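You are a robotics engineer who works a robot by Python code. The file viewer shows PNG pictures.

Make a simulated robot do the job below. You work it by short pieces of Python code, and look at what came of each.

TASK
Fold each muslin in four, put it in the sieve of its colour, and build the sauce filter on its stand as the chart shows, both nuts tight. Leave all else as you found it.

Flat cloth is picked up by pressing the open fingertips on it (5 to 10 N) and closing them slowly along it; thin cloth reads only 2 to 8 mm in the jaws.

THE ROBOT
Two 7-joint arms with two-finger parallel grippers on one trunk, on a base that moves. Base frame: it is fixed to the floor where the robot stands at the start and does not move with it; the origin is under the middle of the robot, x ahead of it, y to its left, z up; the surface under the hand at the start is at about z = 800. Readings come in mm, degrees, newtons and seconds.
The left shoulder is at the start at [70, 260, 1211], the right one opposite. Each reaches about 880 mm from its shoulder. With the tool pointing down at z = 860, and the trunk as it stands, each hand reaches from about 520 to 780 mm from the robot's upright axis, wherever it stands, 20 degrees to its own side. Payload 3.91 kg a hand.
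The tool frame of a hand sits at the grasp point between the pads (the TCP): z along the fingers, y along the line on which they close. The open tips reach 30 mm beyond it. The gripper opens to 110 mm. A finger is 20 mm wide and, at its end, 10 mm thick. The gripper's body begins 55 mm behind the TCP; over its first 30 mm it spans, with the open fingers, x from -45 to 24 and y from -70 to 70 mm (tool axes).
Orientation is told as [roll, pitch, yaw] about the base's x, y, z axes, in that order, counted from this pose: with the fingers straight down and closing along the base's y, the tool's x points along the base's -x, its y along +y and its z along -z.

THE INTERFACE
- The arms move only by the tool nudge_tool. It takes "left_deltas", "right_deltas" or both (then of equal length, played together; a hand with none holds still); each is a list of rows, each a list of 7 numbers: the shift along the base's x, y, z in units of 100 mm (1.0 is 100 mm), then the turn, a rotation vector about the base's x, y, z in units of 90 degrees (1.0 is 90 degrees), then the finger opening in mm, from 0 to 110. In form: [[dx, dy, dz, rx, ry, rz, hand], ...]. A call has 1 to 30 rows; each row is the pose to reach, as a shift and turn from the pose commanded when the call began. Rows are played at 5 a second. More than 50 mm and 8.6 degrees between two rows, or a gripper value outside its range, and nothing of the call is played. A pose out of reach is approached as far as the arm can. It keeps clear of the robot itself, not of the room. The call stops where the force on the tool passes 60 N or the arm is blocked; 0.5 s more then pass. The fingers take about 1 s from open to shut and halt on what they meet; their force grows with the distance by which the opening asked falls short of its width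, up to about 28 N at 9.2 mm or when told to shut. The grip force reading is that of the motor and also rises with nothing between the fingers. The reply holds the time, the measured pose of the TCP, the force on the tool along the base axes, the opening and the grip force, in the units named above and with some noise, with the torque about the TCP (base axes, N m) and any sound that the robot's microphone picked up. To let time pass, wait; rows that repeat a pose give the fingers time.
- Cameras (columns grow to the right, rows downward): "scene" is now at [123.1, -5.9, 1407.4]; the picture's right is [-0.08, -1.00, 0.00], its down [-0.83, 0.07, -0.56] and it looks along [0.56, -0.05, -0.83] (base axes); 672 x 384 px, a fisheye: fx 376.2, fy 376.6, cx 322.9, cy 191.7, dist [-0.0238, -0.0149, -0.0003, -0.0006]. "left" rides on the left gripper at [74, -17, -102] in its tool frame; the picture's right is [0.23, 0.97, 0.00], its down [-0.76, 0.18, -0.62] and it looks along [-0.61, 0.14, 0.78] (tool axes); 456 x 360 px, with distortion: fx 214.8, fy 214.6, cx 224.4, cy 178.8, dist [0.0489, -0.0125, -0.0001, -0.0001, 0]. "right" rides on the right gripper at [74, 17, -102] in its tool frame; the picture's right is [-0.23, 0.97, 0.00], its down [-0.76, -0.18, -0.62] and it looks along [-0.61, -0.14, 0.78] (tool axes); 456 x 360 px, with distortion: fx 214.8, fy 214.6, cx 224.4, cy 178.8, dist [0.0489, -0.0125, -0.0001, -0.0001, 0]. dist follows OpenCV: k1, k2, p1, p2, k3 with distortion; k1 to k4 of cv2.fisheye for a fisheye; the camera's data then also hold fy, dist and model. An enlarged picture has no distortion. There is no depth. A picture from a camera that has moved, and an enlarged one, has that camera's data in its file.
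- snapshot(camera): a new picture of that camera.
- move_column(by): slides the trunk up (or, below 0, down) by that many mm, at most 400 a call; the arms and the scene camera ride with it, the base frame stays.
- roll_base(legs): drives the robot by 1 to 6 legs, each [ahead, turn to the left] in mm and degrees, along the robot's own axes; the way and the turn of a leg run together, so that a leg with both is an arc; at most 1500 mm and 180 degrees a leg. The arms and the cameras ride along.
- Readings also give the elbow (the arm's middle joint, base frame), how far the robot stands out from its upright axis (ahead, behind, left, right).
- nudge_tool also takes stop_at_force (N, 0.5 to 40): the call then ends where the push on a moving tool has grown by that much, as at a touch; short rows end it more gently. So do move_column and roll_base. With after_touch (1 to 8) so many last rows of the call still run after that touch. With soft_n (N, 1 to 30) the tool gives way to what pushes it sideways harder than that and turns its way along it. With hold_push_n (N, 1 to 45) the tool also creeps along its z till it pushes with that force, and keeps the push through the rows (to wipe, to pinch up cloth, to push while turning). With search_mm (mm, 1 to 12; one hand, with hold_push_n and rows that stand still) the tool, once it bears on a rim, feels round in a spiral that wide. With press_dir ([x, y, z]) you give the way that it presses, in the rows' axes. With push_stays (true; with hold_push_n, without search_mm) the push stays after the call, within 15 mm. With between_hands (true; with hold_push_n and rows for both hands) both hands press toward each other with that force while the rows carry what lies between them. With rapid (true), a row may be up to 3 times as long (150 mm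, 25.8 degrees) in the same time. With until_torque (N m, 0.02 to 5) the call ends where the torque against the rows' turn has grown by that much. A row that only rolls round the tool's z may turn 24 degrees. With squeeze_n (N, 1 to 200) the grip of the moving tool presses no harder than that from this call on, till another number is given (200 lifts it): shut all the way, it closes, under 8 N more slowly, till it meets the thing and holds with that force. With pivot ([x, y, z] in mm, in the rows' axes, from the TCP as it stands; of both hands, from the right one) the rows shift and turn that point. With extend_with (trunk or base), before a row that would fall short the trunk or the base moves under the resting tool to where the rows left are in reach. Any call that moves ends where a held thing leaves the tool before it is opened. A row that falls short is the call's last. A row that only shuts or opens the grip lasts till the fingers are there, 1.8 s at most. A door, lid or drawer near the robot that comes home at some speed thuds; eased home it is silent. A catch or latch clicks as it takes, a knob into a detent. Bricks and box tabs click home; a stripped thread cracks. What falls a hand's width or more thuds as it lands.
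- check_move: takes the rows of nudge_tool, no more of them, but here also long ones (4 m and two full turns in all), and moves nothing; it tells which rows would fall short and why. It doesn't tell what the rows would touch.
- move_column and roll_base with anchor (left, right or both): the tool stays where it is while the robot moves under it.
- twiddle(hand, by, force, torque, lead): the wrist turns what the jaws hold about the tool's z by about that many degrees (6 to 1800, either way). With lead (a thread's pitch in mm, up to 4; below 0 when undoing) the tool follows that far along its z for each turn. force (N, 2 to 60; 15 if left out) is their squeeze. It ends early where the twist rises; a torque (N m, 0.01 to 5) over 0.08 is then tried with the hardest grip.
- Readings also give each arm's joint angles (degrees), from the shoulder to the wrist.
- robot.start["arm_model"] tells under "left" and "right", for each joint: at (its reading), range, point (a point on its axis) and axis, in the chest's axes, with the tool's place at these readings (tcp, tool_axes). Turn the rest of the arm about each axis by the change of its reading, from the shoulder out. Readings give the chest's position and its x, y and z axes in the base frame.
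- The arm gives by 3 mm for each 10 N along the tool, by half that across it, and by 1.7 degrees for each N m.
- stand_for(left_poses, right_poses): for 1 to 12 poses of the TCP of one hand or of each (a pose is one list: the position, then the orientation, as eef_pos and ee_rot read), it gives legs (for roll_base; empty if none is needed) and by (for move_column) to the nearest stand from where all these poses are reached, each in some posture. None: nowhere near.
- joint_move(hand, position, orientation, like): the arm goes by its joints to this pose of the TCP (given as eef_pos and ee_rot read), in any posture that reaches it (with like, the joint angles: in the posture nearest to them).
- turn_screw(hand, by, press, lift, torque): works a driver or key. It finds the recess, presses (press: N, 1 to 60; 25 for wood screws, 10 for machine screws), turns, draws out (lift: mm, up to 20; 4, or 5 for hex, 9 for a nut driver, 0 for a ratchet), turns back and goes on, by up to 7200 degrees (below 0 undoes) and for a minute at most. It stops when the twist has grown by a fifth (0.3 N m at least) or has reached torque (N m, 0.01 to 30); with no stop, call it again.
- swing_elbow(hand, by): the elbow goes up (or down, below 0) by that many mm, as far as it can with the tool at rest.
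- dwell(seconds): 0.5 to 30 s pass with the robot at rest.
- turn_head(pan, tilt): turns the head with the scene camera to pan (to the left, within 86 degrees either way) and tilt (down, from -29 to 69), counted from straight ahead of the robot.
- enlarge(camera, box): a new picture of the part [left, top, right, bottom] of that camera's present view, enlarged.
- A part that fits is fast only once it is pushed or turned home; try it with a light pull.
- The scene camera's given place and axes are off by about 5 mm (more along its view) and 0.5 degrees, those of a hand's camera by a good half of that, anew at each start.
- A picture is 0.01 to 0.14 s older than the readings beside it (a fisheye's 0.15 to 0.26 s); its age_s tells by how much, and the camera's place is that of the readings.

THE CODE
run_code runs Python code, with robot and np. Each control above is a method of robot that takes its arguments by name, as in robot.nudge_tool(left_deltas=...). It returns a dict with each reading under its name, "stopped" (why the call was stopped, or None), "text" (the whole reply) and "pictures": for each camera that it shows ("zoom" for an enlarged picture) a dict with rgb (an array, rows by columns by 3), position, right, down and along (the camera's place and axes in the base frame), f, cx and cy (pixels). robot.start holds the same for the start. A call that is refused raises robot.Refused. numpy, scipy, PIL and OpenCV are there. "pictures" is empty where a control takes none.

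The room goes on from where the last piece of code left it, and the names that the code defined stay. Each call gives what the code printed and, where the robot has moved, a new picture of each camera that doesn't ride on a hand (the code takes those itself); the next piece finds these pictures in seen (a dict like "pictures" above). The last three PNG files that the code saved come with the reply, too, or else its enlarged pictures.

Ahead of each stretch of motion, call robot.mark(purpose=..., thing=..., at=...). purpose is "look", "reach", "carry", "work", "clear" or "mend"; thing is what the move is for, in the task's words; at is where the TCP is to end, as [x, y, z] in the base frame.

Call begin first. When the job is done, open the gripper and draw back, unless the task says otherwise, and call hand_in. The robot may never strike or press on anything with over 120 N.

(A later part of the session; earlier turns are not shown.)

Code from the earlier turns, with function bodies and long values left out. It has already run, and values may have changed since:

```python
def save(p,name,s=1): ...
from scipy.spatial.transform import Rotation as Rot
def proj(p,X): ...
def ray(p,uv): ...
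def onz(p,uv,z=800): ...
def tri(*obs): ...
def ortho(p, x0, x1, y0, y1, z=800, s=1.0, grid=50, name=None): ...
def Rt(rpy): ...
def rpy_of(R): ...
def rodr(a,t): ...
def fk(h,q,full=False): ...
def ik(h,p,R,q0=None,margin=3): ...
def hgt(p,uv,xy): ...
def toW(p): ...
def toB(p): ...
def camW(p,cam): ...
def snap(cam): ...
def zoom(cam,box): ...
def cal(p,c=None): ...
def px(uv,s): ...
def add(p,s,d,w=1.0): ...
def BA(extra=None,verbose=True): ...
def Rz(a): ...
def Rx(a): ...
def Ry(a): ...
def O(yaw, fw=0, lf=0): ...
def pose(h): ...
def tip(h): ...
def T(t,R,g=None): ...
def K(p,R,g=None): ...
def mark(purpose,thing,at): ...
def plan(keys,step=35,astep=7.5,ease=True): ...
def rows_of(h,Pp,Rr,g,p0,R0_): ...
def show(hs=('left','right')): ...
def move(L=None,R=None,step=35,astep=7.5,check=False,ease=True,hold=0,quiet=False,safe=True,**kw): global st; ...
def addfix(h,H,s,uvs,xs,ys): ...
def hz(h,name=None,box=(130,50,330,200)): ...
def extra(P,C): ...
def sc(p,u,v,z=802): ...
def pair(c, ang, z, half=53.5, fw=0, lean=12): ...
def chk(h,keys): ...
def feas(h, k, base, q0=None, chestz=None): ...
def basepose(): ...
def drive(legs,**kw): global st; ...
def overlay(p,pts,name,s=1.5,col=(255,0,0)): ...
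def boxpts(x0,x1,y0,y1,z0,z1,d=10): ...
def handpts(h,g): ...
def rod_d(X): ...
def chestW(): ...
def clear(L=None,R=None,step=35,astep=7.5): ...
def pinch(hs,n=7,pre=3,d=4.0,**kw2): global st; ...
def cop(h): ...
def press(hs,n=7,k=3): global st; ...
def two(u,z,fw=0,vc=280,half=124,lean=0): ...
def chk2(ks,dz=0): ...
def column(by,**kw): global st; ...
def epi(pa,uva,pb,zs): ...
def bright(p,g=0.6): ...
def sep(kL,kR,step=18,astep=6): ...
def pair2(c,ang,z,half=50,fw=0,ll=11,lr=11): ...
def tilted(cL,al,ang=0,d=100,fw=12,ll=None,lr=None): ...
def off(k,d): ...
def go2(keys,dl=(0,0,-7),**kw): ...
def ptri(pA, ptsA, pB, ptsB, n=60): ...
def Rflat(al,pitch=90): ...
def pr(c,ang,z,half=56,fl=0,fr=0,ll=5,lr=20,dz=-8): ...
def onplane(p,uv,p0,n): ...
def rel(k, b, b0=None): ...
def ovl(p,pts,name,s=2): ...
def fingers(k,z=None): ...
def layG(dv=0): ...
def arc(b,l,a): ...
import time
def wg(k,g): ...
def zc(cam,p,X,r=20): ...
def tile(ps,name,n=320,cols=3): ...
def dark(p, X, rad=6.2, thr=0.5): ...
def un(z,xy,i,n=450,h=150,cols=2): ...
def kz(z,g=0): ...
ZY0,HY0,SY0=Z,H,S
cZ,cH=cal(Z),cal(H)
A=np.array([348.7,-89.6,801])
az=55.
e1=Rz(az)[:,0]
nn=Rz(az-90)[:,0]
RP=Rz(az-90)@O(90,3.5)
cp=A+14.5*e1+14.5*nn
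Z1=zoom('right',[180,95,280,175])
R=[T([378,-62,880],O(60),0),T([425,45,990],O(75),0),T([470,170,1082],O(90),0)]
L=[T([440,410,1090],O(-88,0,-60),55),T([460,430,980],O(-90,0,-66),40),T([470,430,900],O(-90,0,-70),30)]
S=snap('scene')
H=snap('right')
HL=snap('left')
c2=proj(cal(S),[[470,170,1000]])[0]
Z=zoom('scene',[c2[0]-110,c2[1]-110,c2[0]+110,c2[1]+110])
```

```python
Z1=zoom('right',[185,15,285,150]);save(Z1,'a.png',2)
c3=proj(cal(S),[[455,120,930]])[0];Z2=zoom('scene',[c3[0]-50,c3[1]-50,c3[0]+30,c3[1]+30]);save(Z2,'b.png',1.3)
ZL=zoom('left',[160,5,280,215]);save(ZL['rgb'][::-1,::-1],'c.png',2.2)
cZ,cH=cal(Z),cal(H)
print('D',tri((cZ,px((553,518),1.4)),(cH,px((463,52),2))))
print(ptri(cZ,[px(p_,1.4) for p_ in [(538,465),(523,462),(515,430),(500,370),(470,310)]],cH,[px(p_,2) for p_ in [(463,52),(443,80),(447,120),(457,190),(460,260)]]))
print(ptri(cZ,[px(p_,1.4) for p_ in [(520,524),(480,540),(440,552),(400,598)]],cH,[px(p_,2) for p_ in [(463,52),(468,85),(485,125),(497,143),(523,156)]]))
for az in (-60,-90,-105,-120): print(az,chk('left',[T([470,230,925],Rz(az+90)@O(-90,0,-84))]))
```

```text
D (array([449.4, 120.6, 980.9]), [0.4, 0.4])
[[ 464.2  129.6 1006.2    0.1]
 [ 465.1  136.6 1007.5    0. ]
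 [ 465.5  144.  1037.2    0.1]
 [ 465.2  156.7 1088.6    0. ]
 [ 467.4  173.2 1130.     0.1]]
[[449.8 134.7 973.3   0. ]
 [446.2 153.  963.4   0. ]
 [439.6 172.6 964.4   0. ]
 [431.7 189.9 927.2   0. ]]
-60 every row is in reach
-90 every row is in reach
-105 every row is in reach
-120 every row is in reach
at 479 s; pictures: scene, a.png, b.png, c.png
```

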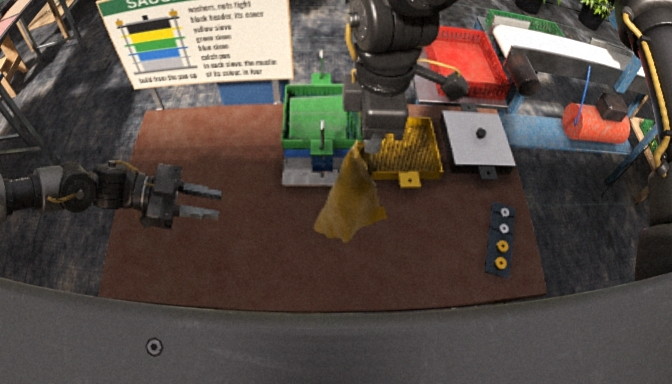

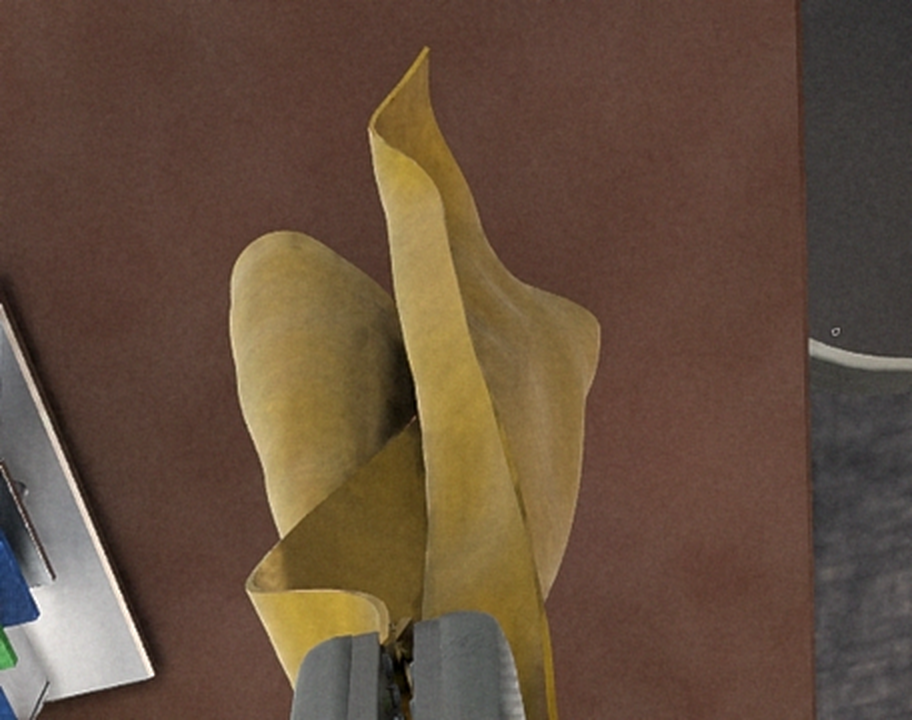

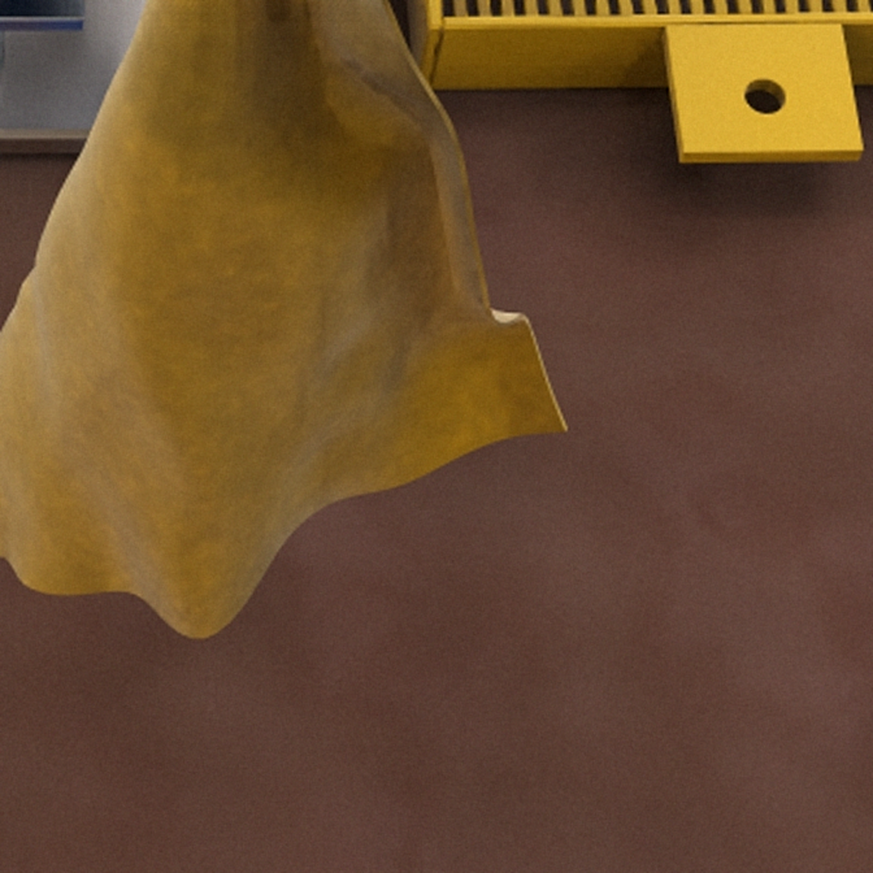

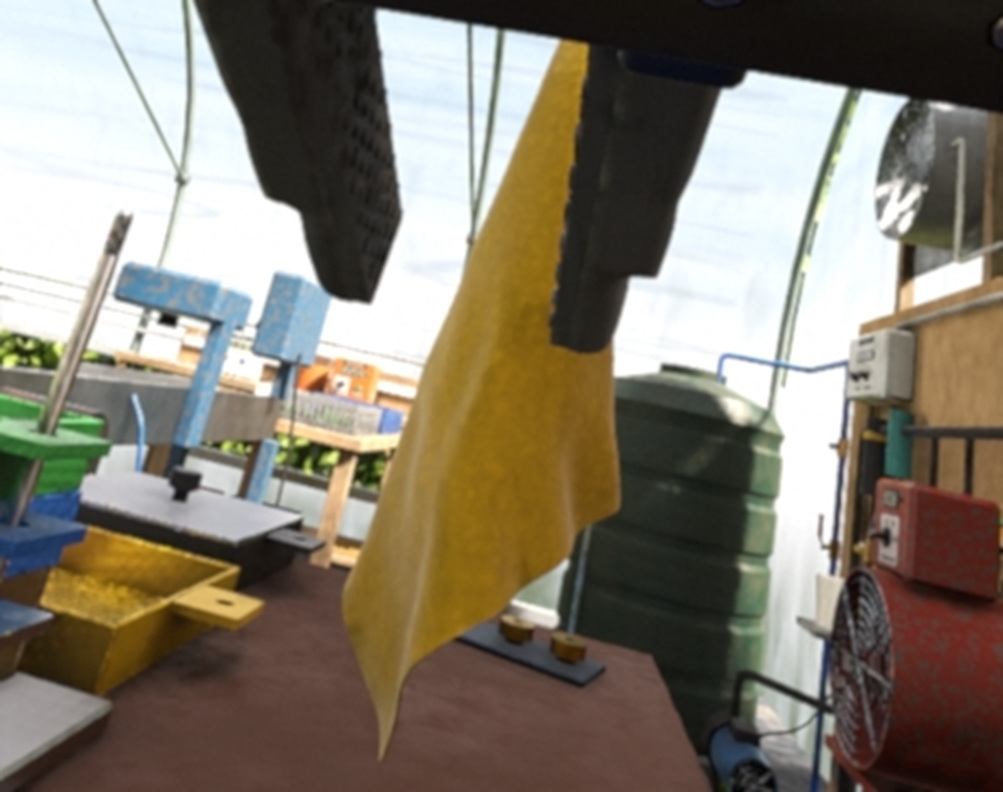

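```python
p0,R0=pose('right')
def Lh(az,pitch=84): return Rz(az+90)@O(-90,0,-pitch)
R=[K(p0,Rot.from_rotvec(-R0[:,2]*np.radians(a)).as_matrix()@R0,0) for a in (55,110,165)]
L=[T([490,385,995],Lh(-98,75),30),T([512,335,990],Lh(-106,80),30),T([530,290,985],Lh(-112),30)]
clear(L=L,R=R,astep=12)
mark('reach','yellow muslin',L[-1][0])
move(L=L,R=R,astep=12)
time.sleep(1.5)
S=snap('scene');H=snap('right');HL=snap('left')
c3=proj(cal(S),[[500,220,1000]])[0];Z=zoom('scene',[c3[0]-70,c3[1]-60,c3[0]+70,c3[1]+80]);save(Z,'a.png',1.4);save(HL['rgb'][::-1,::-1],'b.png',2);save(H,'c.png',2)
```

```text
left rod-hand 96 (row 20) rod-arm 231 (row 20) zmin 899 ikerr 0.0 [  59.   22. -108.   54.   -7.   72.   43.]
right rod-hand 232 (row 18) rod-arm 423 (row 0) zmin 1179 ikerr 0.0 [ 118.    8. -116.  117.  -58.   16.  -58.]
left tcp [540.6 317.3 989.5] tip [529.4 289.7 986.2] rpy [   2.7  -83.7 -114.7] F [ 0.1  0.8 -0.2] T [-0.04  0.02  0.05] open 30.7 gf 0.0 q [59, 22, -107, 54, -9, 72, 41]
right tcp [ 470.   169.8 1209. ] tip [ 469.6  169.7 1179. ] rpy [  -0.6   -0.4 -105.3] F [ 0.  -0.4  0.5] T [ 0.05  0.01 -0.05] open 2.5 gf 22.4 q [118, 8, -115, 117, -60, 16, -58]
t 483.7 stopped: None ["left joints allow a turn about the tool's z of: [280.0, -190.0]", "right joints allow a turn about the tool's z of: [230.0, -110.0]"] chest [  41.  245. 1414.]
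at 485 s; pictures: scene, a.png, b.png, c.png
```

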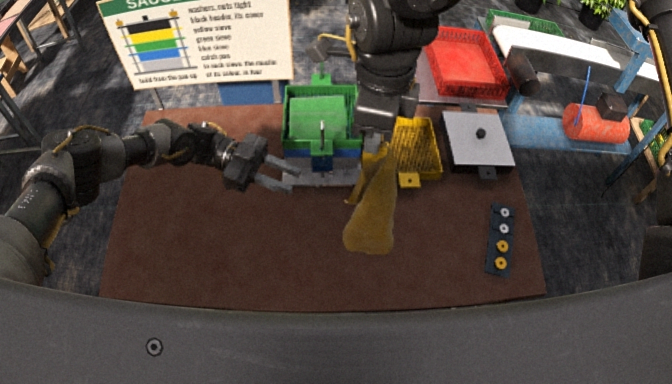

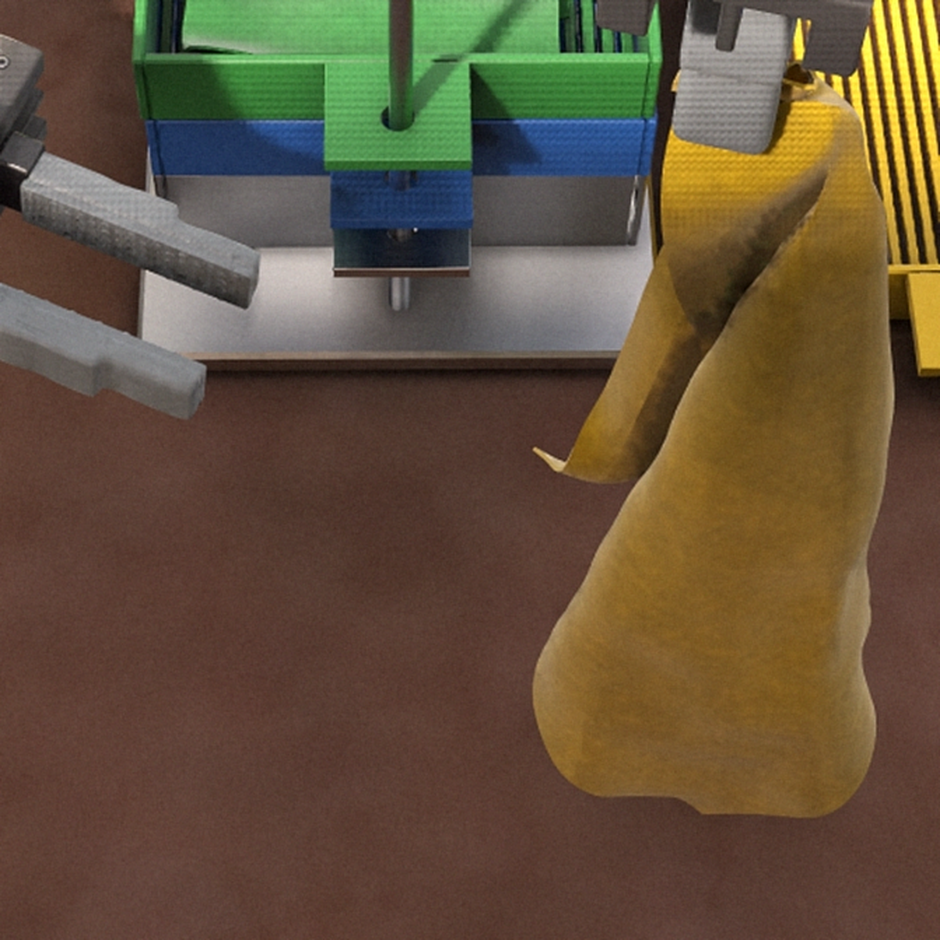

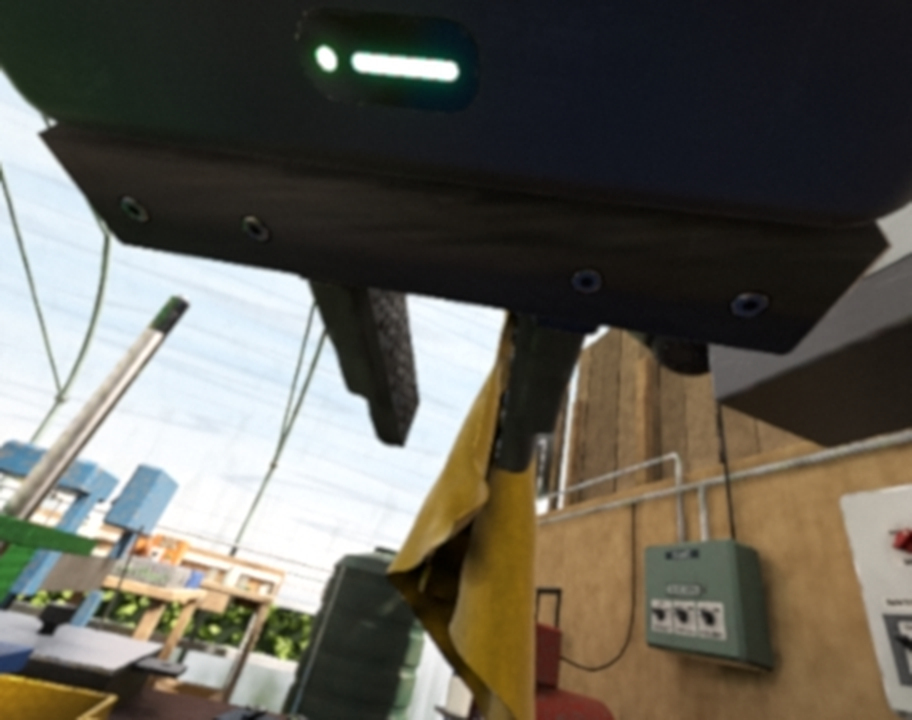

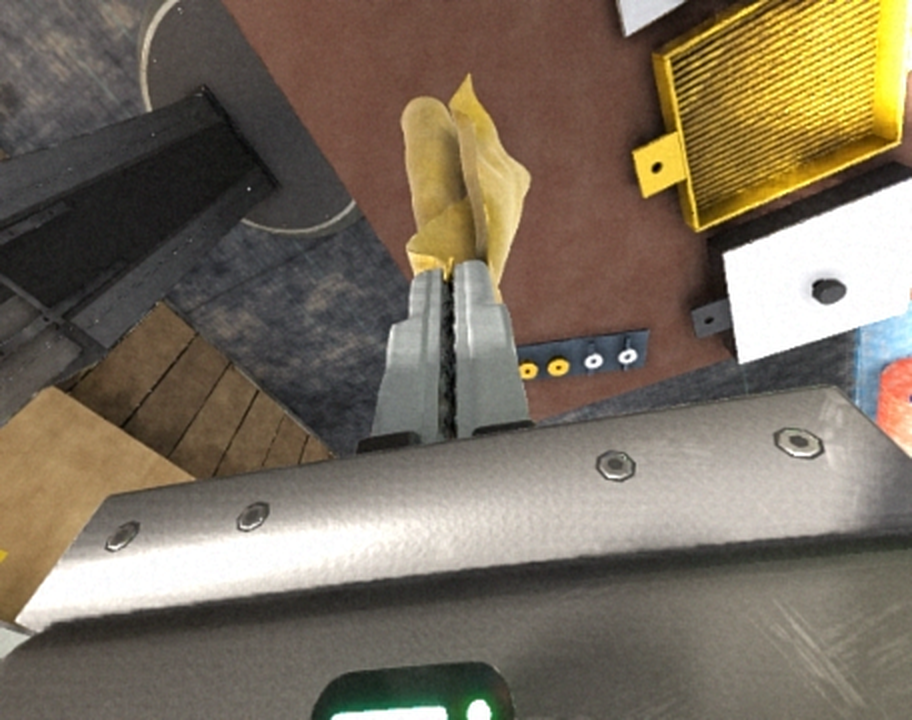

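```python
Z1=zoom('right',[195,25,275,110]);save(Z1,'a.png',2)
ZL=zoom('left',[175,50,275,150]);save(ZL['rgb'][::-1,::-1],'c.png',2)
S=snap('scene');c3=proj(cal(S),[[497,200,975]])[0];Z2=zoom('scene',[c3[0]-25,c3[1]-25,c3[0]+25,c3[1]+25]);save(Z2,'b.png',1.3)
print(tri((cal(Z),px((534,449),1.4)),(cal(H),px((469,73),2))))
X,e=tri((cal(Z),px((534,449),1.4)),(cal(H),px((469,73),2)))
print((np.array([455,359])-proj(cal(ZL),[X])[0])*2)
```

```text
(array([496.4, 200.1, 978.1]), [0.2, 0.2])
[424.14650742 369.3229229 ]
at 486 s; pictures: a.png, c.png, b.png
```

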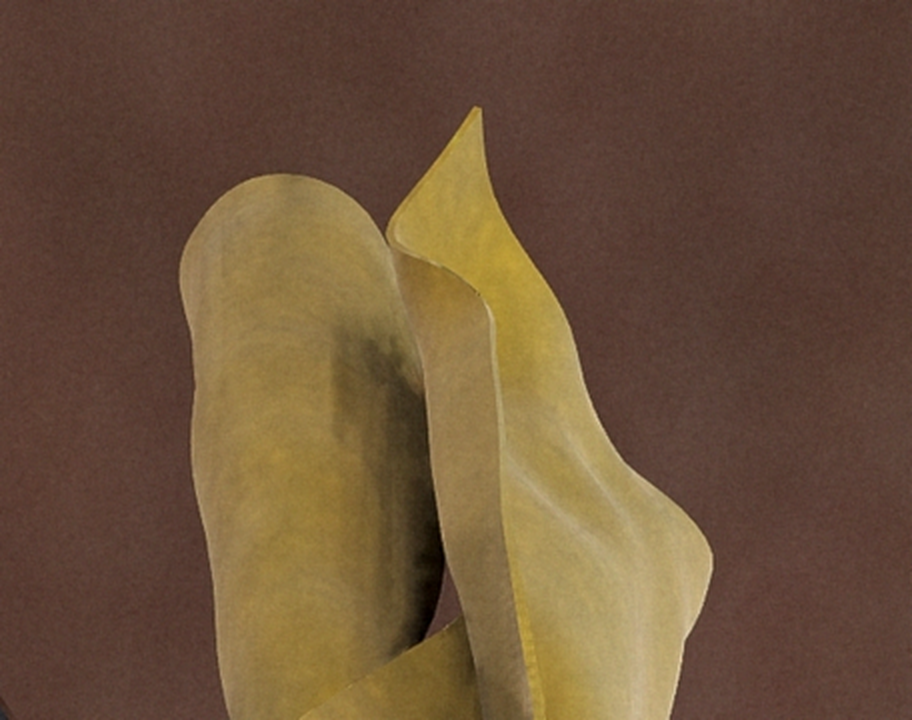

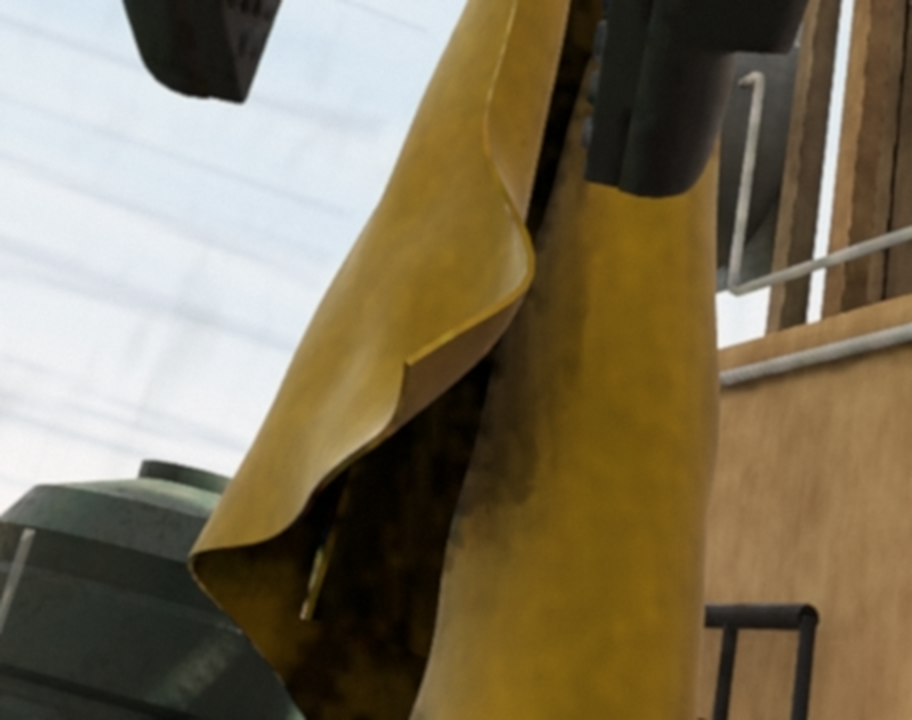

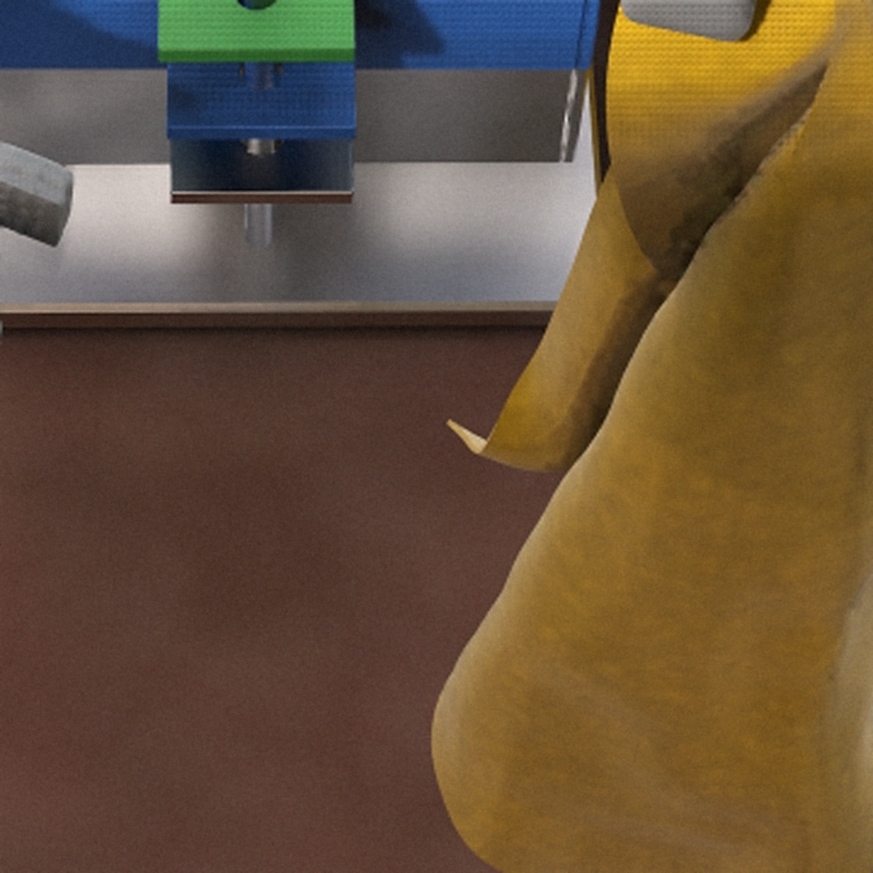

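```python
def fl(uv,s=2): return np.array([455,359])-px(uv,s)
cL,cR=cal(ZL),cal(Z1)
D,e=tri((cal(Z2),px((448,421),1.3)),(cR,px((478,107),2)),(cL,fl((407,364))));print(D,e)
E1=ptri(cL,[fl(p_) for p_ in [(440,347),(480,322),(520,292),(531,262),(510,205),(487,140),(497,70)]],cR,[px(p_,2) for p_ in [(478,107),(440,160),(402,208),(390,236),(410,254),(445,268),(483,296),(494,330),(499,420),(503,500)]]);print(E1)
E3=ptri(cL,[fl(p_) for p_ in [(404,395),(393,425),(340,470),(300,520),(250,546),(192,556)]],cR,[px(p_,2) for p_ in [(478,107),(484,160),(497,205),(530,260),(570,325),(590,405),(620,460),(680,507),(712,555)]]);print(E3)
```

```text
[498.8 197.2 978.7] [0.2, 0.6, 0.5]
[[ 493.3  194.8  983.     0. ]
 [ 484.4  184.4  991.1    0. ]
 [ 481.2  190.6  995.8    0.1]
 [ 481.2  191.4 1000.6    0.5]
 [ 484.9  188.1 1009.5    0. ]
 [ 489.8  183.8 1020.2    0. ]
 [ 485.8  167.4 1039.6    0. ]]
[[496.5 190.3 975.8   0.7]
 [496.6 189.7 971.4   0.5]
 [497.6 172.2 965.9   0. ]
 [499.1 161.  958.7   0. ]
 [499.5 132.9 955.7   0. ]
 [505.7 116.6 953.    0. ]]
at 486 s; pictures: none, as the robot has not moved
```

```python
D=np.array([498.0,198.2,978.5]);e3=np.array([-0.10,-0.90,-0.40]);e3/=np.linalg.norm(e3)
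e1=np.array([-0.55,-0.25,0.78]);e1-=e3*(e1@e3);e1/=np.linalg.norm(e1)
RL=np.c_[-e1,np.cross(e3,-e1),e3];print(RL.round(2),np.linalg.det(RL))
tg=D+19*e3+12*e1;print(tg)
L=[T(tg-38*e3,RL,30)]
clear(L=L+[T(tg,RL,30)]);move(L=L+[T(tg,RL,30)],check=True)
mark('reach','yellow muslin',T(tg,RL)[0])
move(L=L,step=22)
time.sleep(0.6)
S=snap('scene');H=snap('right');HL=snap('left')
fp=np.array([tg+a*e1+b*RL[:,1] for a in (-10,10) for b in (-15,15)])
Z1=zoom('right',[185,5,285,110]);ovl(Z1,fp,'a.png',2)
ZL=zoom('left',[175,75,275,175]);save(ZL['rgb'][::-1,::-1],'c.png',2)
Z2=zoom('scene',[c3[0]-25,c3[1]-25,c3[0]+25,c3[1]+25]);ovl(Z2,fp,'b.png',1.3)
```

```text
[[ 0.56  0.82 -0.1 ]
 [ 0.28 -0.31 -0.91]
 [-0.78  0.48 -0.4 ]] 0.9999999999999999
[489.34780907 177.52641303 980.15601747]
left rod-hand 78 (row 6) rod-arm 196 (row 6) zmin 907 ikerr 0.0 [  63.   23. -112.   87.   -3.   18.   22.]
7 rows: every row is in reach
left tcp [ 496.5  239.5 1007.1] tip [493.4 212.1 995.1] rpy [  50.3  -51.4 -153.5] F [ 0.3  0.3 -0.1] T [-0.03 -0.   -0.02] open 30.7 gf 0.1 q [66, 28, -114, 91, -2, 20, 23]
t 487.4 stopped: None ["left joints allow a turn about the tool's z of: [210.0, -170.0]"] chest [  41.  245. 1414.]
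at 487 s; pictures: scene, a.png, c.png, b.png
```

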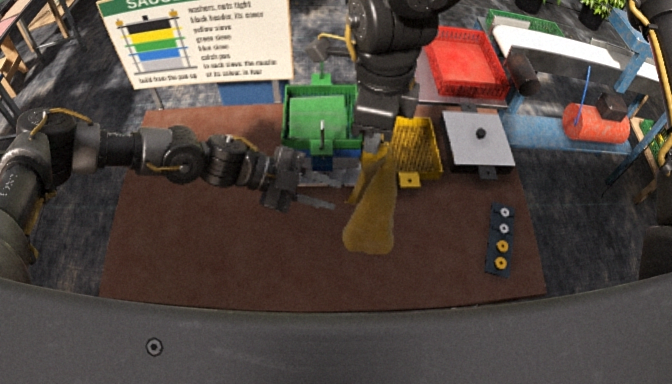

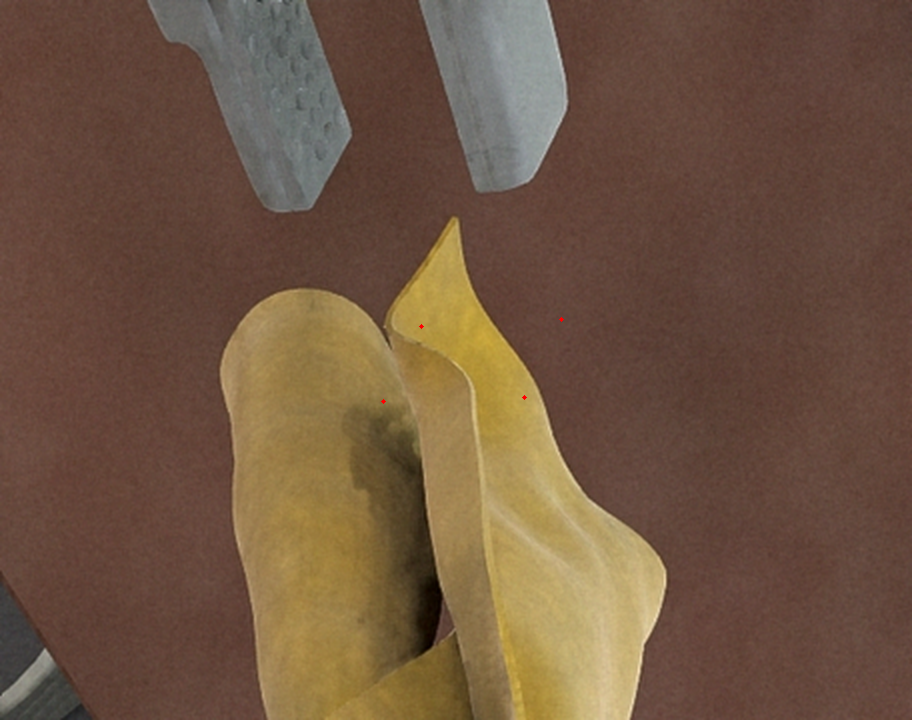

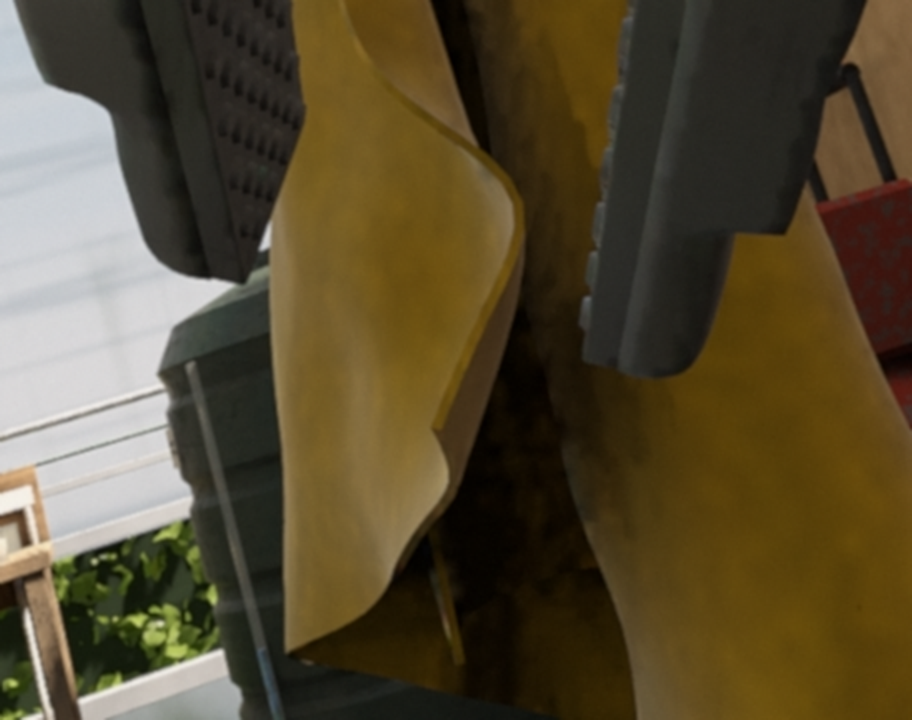

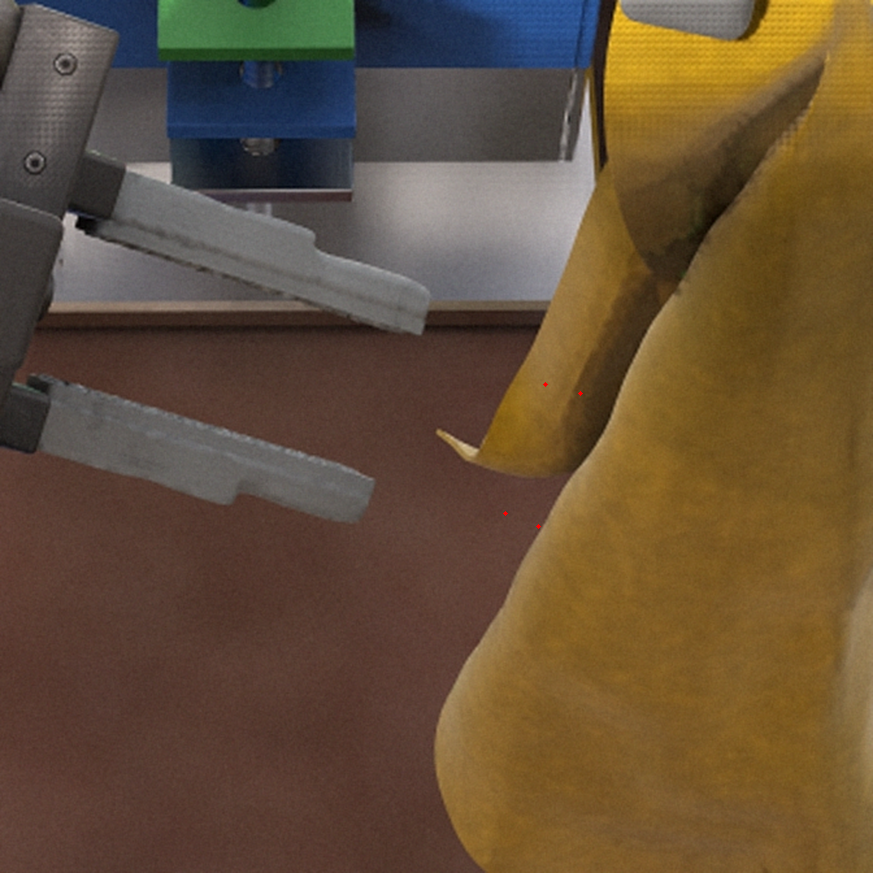

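```python
D2,e=tri((cal(Z2),px((437,430),1.3)),(cal(Z1),px((455,217),2)),(cal(ZL),fl((436,430))));print(D2,e)
tg=D2+19*e3+12*e1+1.0*RL[:,1]
move(L=[T(tg,RL,25)],step=13,quiet=True)
move(L=[T(tg,RL,0)],ease=False,hold=1)
time.sleep(0.5)
ZL=zoom('left',[175,75,275,175]);save(ZL['rgb'][::-1,::-1],'c.png',2)
Z1=zoom('right',[185,5,285,110]);save(Z1,'a.png',2)
Z2=zoom('scene',[c3[0]-25,c3[1]-25,c3[0]+25,c3[1]+25]);save(Z2,'b.png',1.3)
```

```text
[496.4 199.8 978.5] [0.3, 0.5, 0.4]
left tcp [492.  206.4 993.6] tip [489.  179.1 981.4] rpy [  49.9  -50.9 -153.2] F [ 0.3  0.7 -0.1] T [-0.05  0.   -0.01] open 1.9 gf 24.8 q [64, 23, -113, 88, -2, 18, 23]
t 489.1 stopped: None ["left joints allow a turn about the tool's z of: [210.0, -190.0]"] chest [  41.  245. 1414.]
at 490 s; pictures: scene, c.png, a.png, b.png
```

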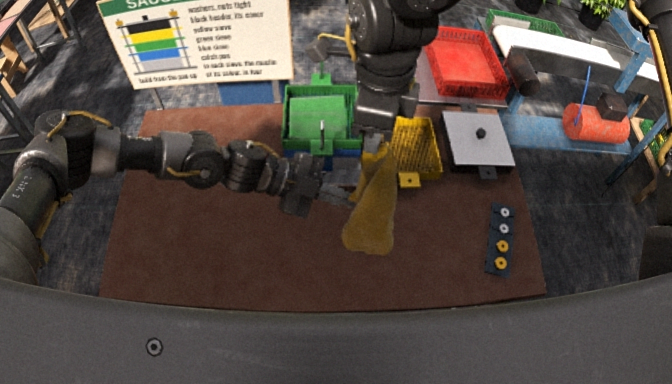

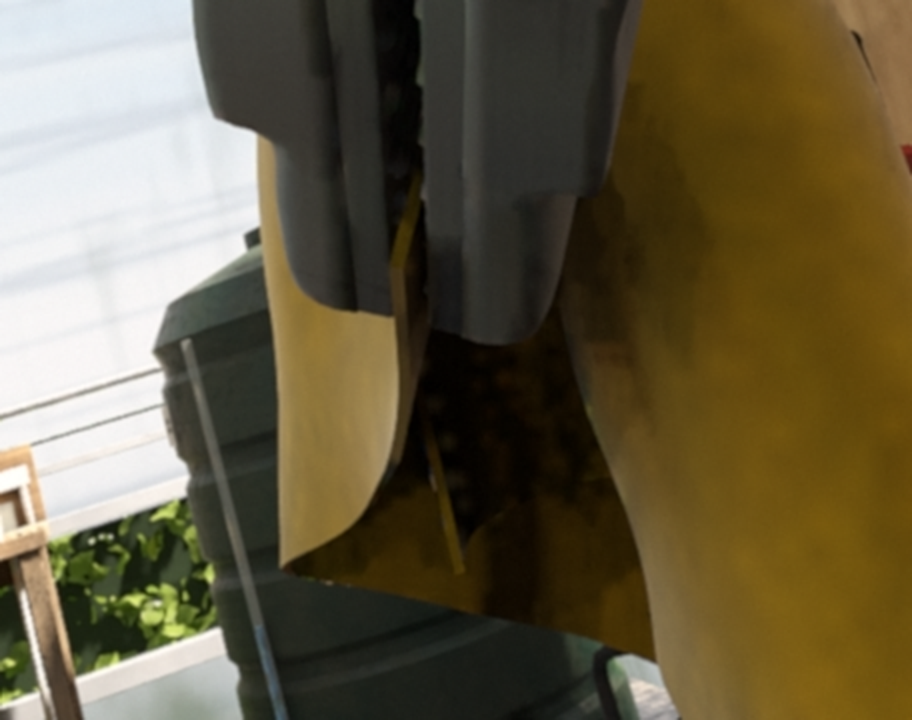

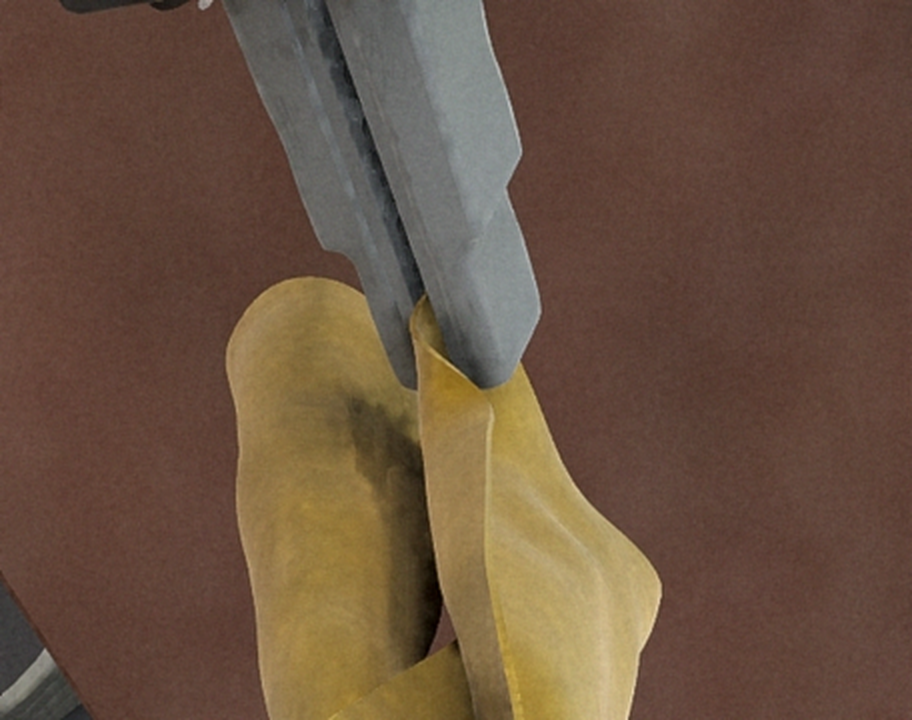

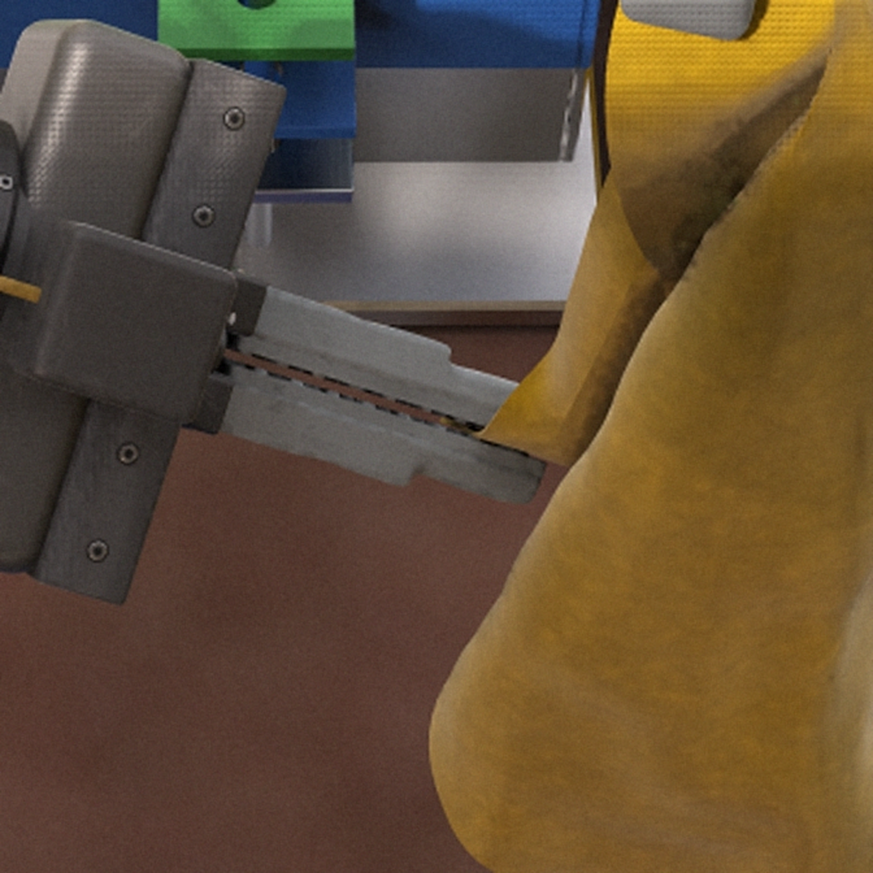

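```python
from scipy.spatial.transform import Slerp
def sl(A,B,t): return Slerp([0,1],Rot.from_matrix([A,B]))(t).as_matrix()
L=[T([472,270,1020],sl(RL,O(-90),.3),0),T([435,350,1070],sl(RL,O(-90),.65),0),T([392,410,1095],O(-90),0)]
R=[T([452,166,1178],O(200),0),T([425,162,1150],O(145),0),T([392,160,1095],O(90),0)]
sep(L,R,25,7.5);clear(L=L,R=R)
mark('work','yellow muslin',R[-1][0])
move(L=L,R=R,step=25)
time.sleep(1.0)
S=snap('scene');H=snap('right');HL=snap('left')
c3=proj(cal(S),[[392,285,980]])[0];Z=zoom('scene',[c3[0]-150,c3[1]-150,c3[0]+150,c3[1]+150]);save(Z,'a.png',1.4);save(HL,'b.png',2);save(H,'c.png',2)
```

```text
[197, 195, 192, 191, 189, 189, 189, 190, 191, 191, 192, 193, 194, 197, 201, 205, 210, 216, 222, 228, 234, 240, 247, 250]
left rod-hand 80 (row 0) rod-arm 204 (row 0) zmin 935 ikerr 0.0 [ 109.   17. -124.  139.  -57.   -7.  114.]
right rod-hand 234 (row 0) rod-arm 382 (row 23) zmin 1095 ikerr 0.0 [ 104.    6. -114.  131.  -64.   -3.  120.]
left tcp [ 392.6  408.1 1125.1] tip [ 392.8  407.8 1095.1] rpy [  0.4  -0.6 -89.7] F [ 0.  -8.  -0.6] T [-0.29 -0.01 -0.03] open 1.9 gf 28.4 q [109, 18, -124, 139, -58, -8, 114]
right tcp [ 391.9  162.7 1125.5] tip [ 392.   162.9 1095.5] rpy [-0.2 -0.3 89.6] F [0.  8.5 0.4] T [0.24 0.   0.03] open 2.5 gf 22.3 q [105, 6, -114, 131, -63, -3, 121]
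t 495.1 stopped: None ["left joints allow a turn about the tool's z of: [280.0, -60.0]", "right joints allow a turn about the tool's z of: [50.0, -290.0]"] chest [  41.  245. 1412.]
Traceback (most recent call last):
  File "code222", line 10, in <module>
    c3=proj(cal(S),[[392,285,980]])[0];Z=zoom('scene',[c3[0]-150,c3[1]-150,c3[0]+150,c3[1]+150]);save(Z,'a.png',1.4);save(HL,'b.png',2);save(H,'c.png',2)
                                         ~~~~^^^^^^^^^^^^^^^^^^^^^^^^^^^^^^^^^^^^^^^^^^^^^^^^^^^
  File "code12", line 11, in zoom
    def zoom(cam,box): return camW(robot.enlarge(camera=cam,box=[float(b) for b in box])['pictures']['zoom'],cam)
                                   ~~~~~~~~~~~~~^^^^^^^^^^^^^^^^^^^^^^^^^^^^^^^^^^^^^^^^
Refused: 400.36422173415497 is not a number from 0 to 384
at 496 s; pictures: scene
```

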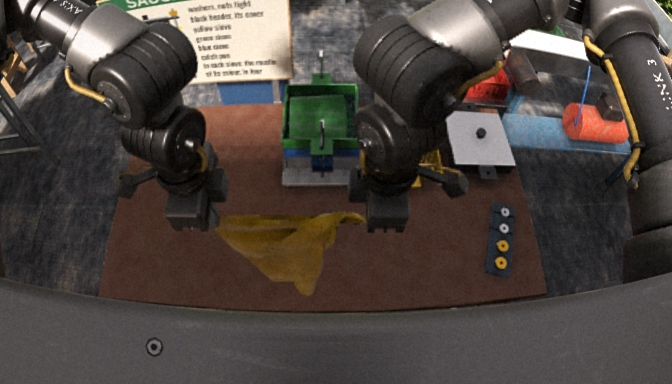

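```python
S=snap('scene');H=snap('right');HL=snap('left')
Z=zoom('scene',[200,160,400,340]);save(Z,'a.png',1.4);Z1=zoom('right',[130,0,330,160]);save(Z1,'c.png',2);ZL=zoom('left',[130,0,330,160]);save(ZL,'b.png',2)
```

```text
at 496 s; pictures: a.png, c.png, b.png
```

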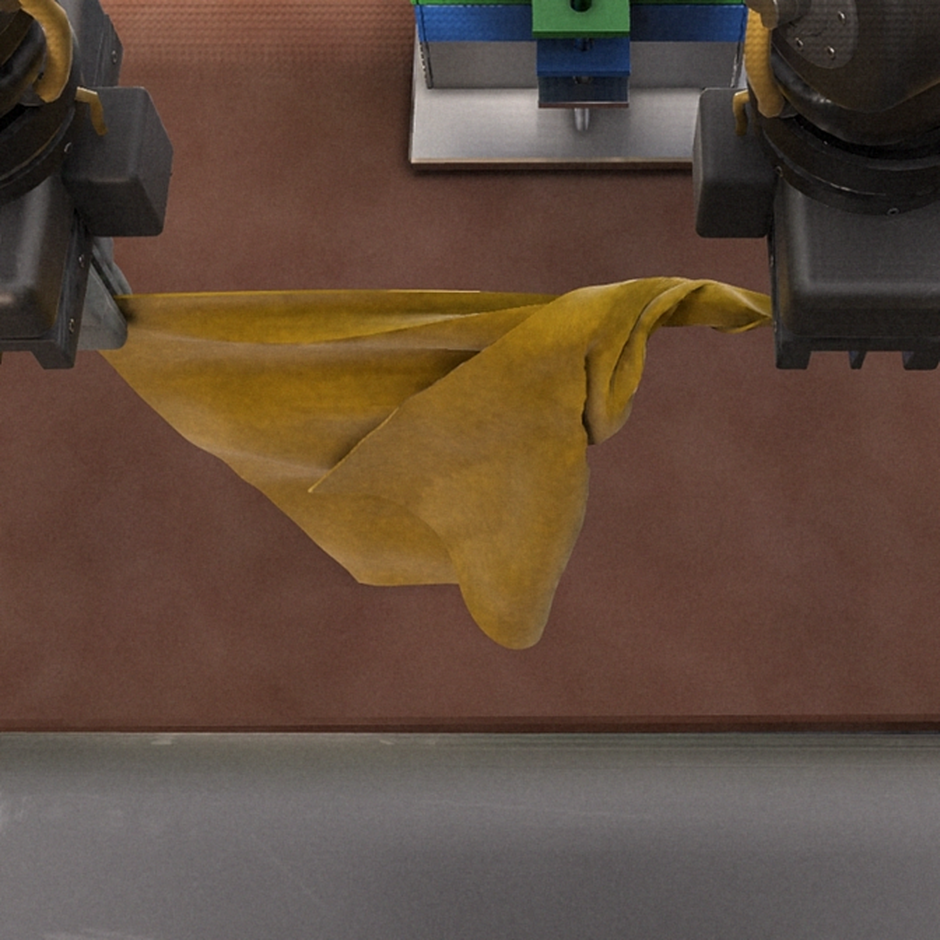

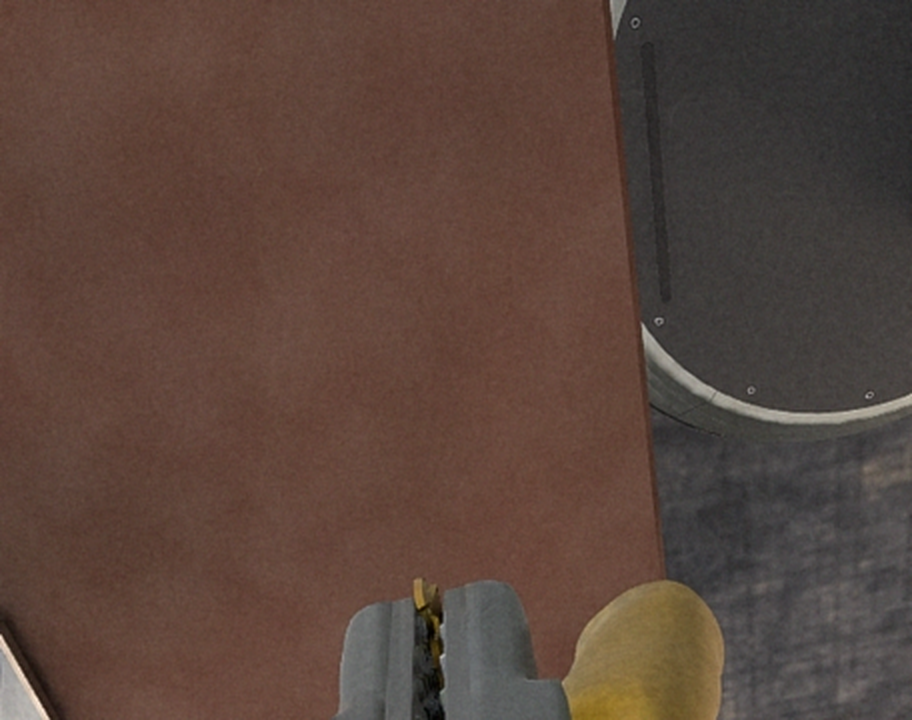

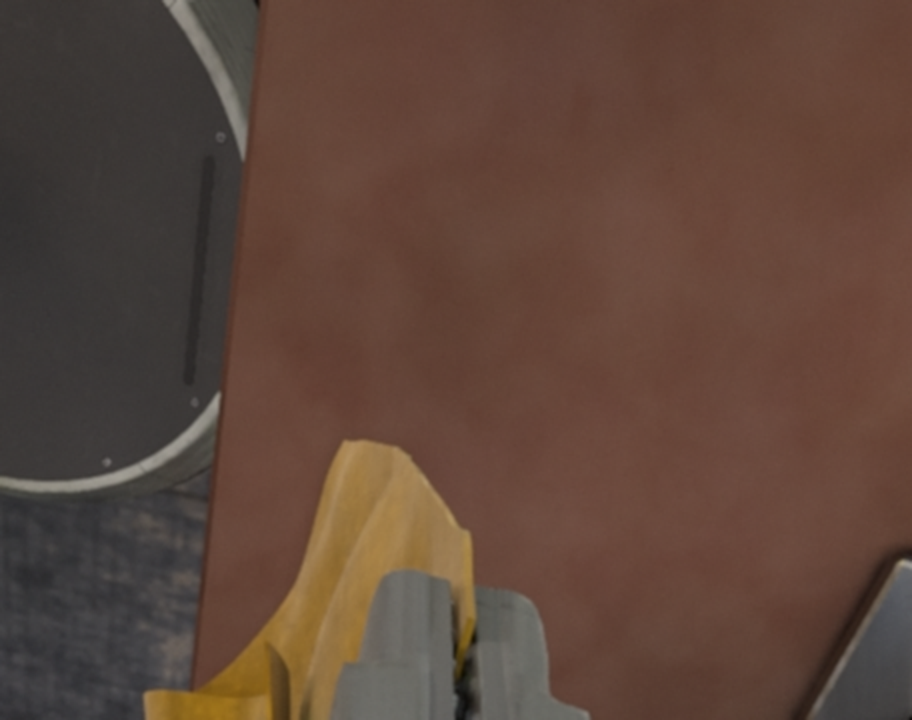

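```python
def Rh(az,pitch=84): return Rz(az-90)@O(90,0,pitch)
L=[T([435,405,1140],O(-90),0),T([490,410,1182],O(-90),0)]
R=[T([415,200,1075],O(90,0,20),0),T([465,265,1025],O(90,0,45),0)]
sep(L,R,25,7.5);clear(L=L,R=R)
mark('mend','yellow muslin',R[-1][0])
move(L=L,R=R,step=25)
move(R=[T([465,265,1025],O(90,0,45),28)],ease=False,hold=1,quiet=True)
move(R=[T([470,215,1020],O(90,0,58),30),T([480,170,1000],O(90,0,72),30)],step=28)
time.sleep(2.0)
S=snap('scene');H=snap('right');HL=snap('left')
c3=proj(cal(S),[[490,400,1000]])[0];Z=zoom('scene',[c3[0]-100,c3[1]-100,c3[0]+100,c3[1]+100]);save(Z,'a.png',1.4);save(HL,'b.png',2);save(H['rgb'][::-1,::-1],'c.png',2)
```

```text
[239, 227, 219, 213, 209, 209, 213, 215]
left rod-hand 267 (row 6) rod-arm 408 (row 0) zmin 1104 ikerr 0.0 [ 120.   22. -121.  121.  -60.   15.   96.]
right rod-hand 128 (row 6) rod-arm 256 (row 6) zmin 1018 ikerr 0.0 [  76.   27. -109.  111.  -25.   -9.   70.]
left tcp [ 489.4  412.3 1210.9] tip [ 489.4  412.6 1180.9] rpy [ -0.1   0.6 -89.8] F [-0.1  0.2 -0.9] T [-0.06 -0.03 -0.03] open 1.9 gf 27.9 q [120, 22, -121, 122, -60, 15, 96]
right tcp [ 465.3  241.3 1045.5] tip [ 465.1  262.4 1024.2] rpy [  0.3 -44.7  90.3] F [-0.   1.   1.2] T [-0.12 -0.01  0.01] open 2.5 gf 21.7 q [75, 27, -108, 110, -26, -8, 69]
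t 498.3 stopped: None ["left joints allow a turn about the tool's z of: [270.0, -70.0]", "right joints allow a turn about the tool's z of: [110.0, -250.0]"] chest [  41.  245. 1413.]
right tcp [ 480.2  141.9 1009.3] tip [ 480.1  170.4 1000. ] rpy [  0.4 -71.9  89.8] F [0.4 2.  1.1] T [-0.22  0.02  0.05] open 28.6 gf 0.1 q [59, 43, -106, 96, -2, 27, 47]
t 500.7 stopped: None ["right joints allow a turn about the tool's z of: [140.0, -230.0]"] chest [  41.  246. 1413.]
at 503 s; pictures: scene, a.png, b.png, c.png
```

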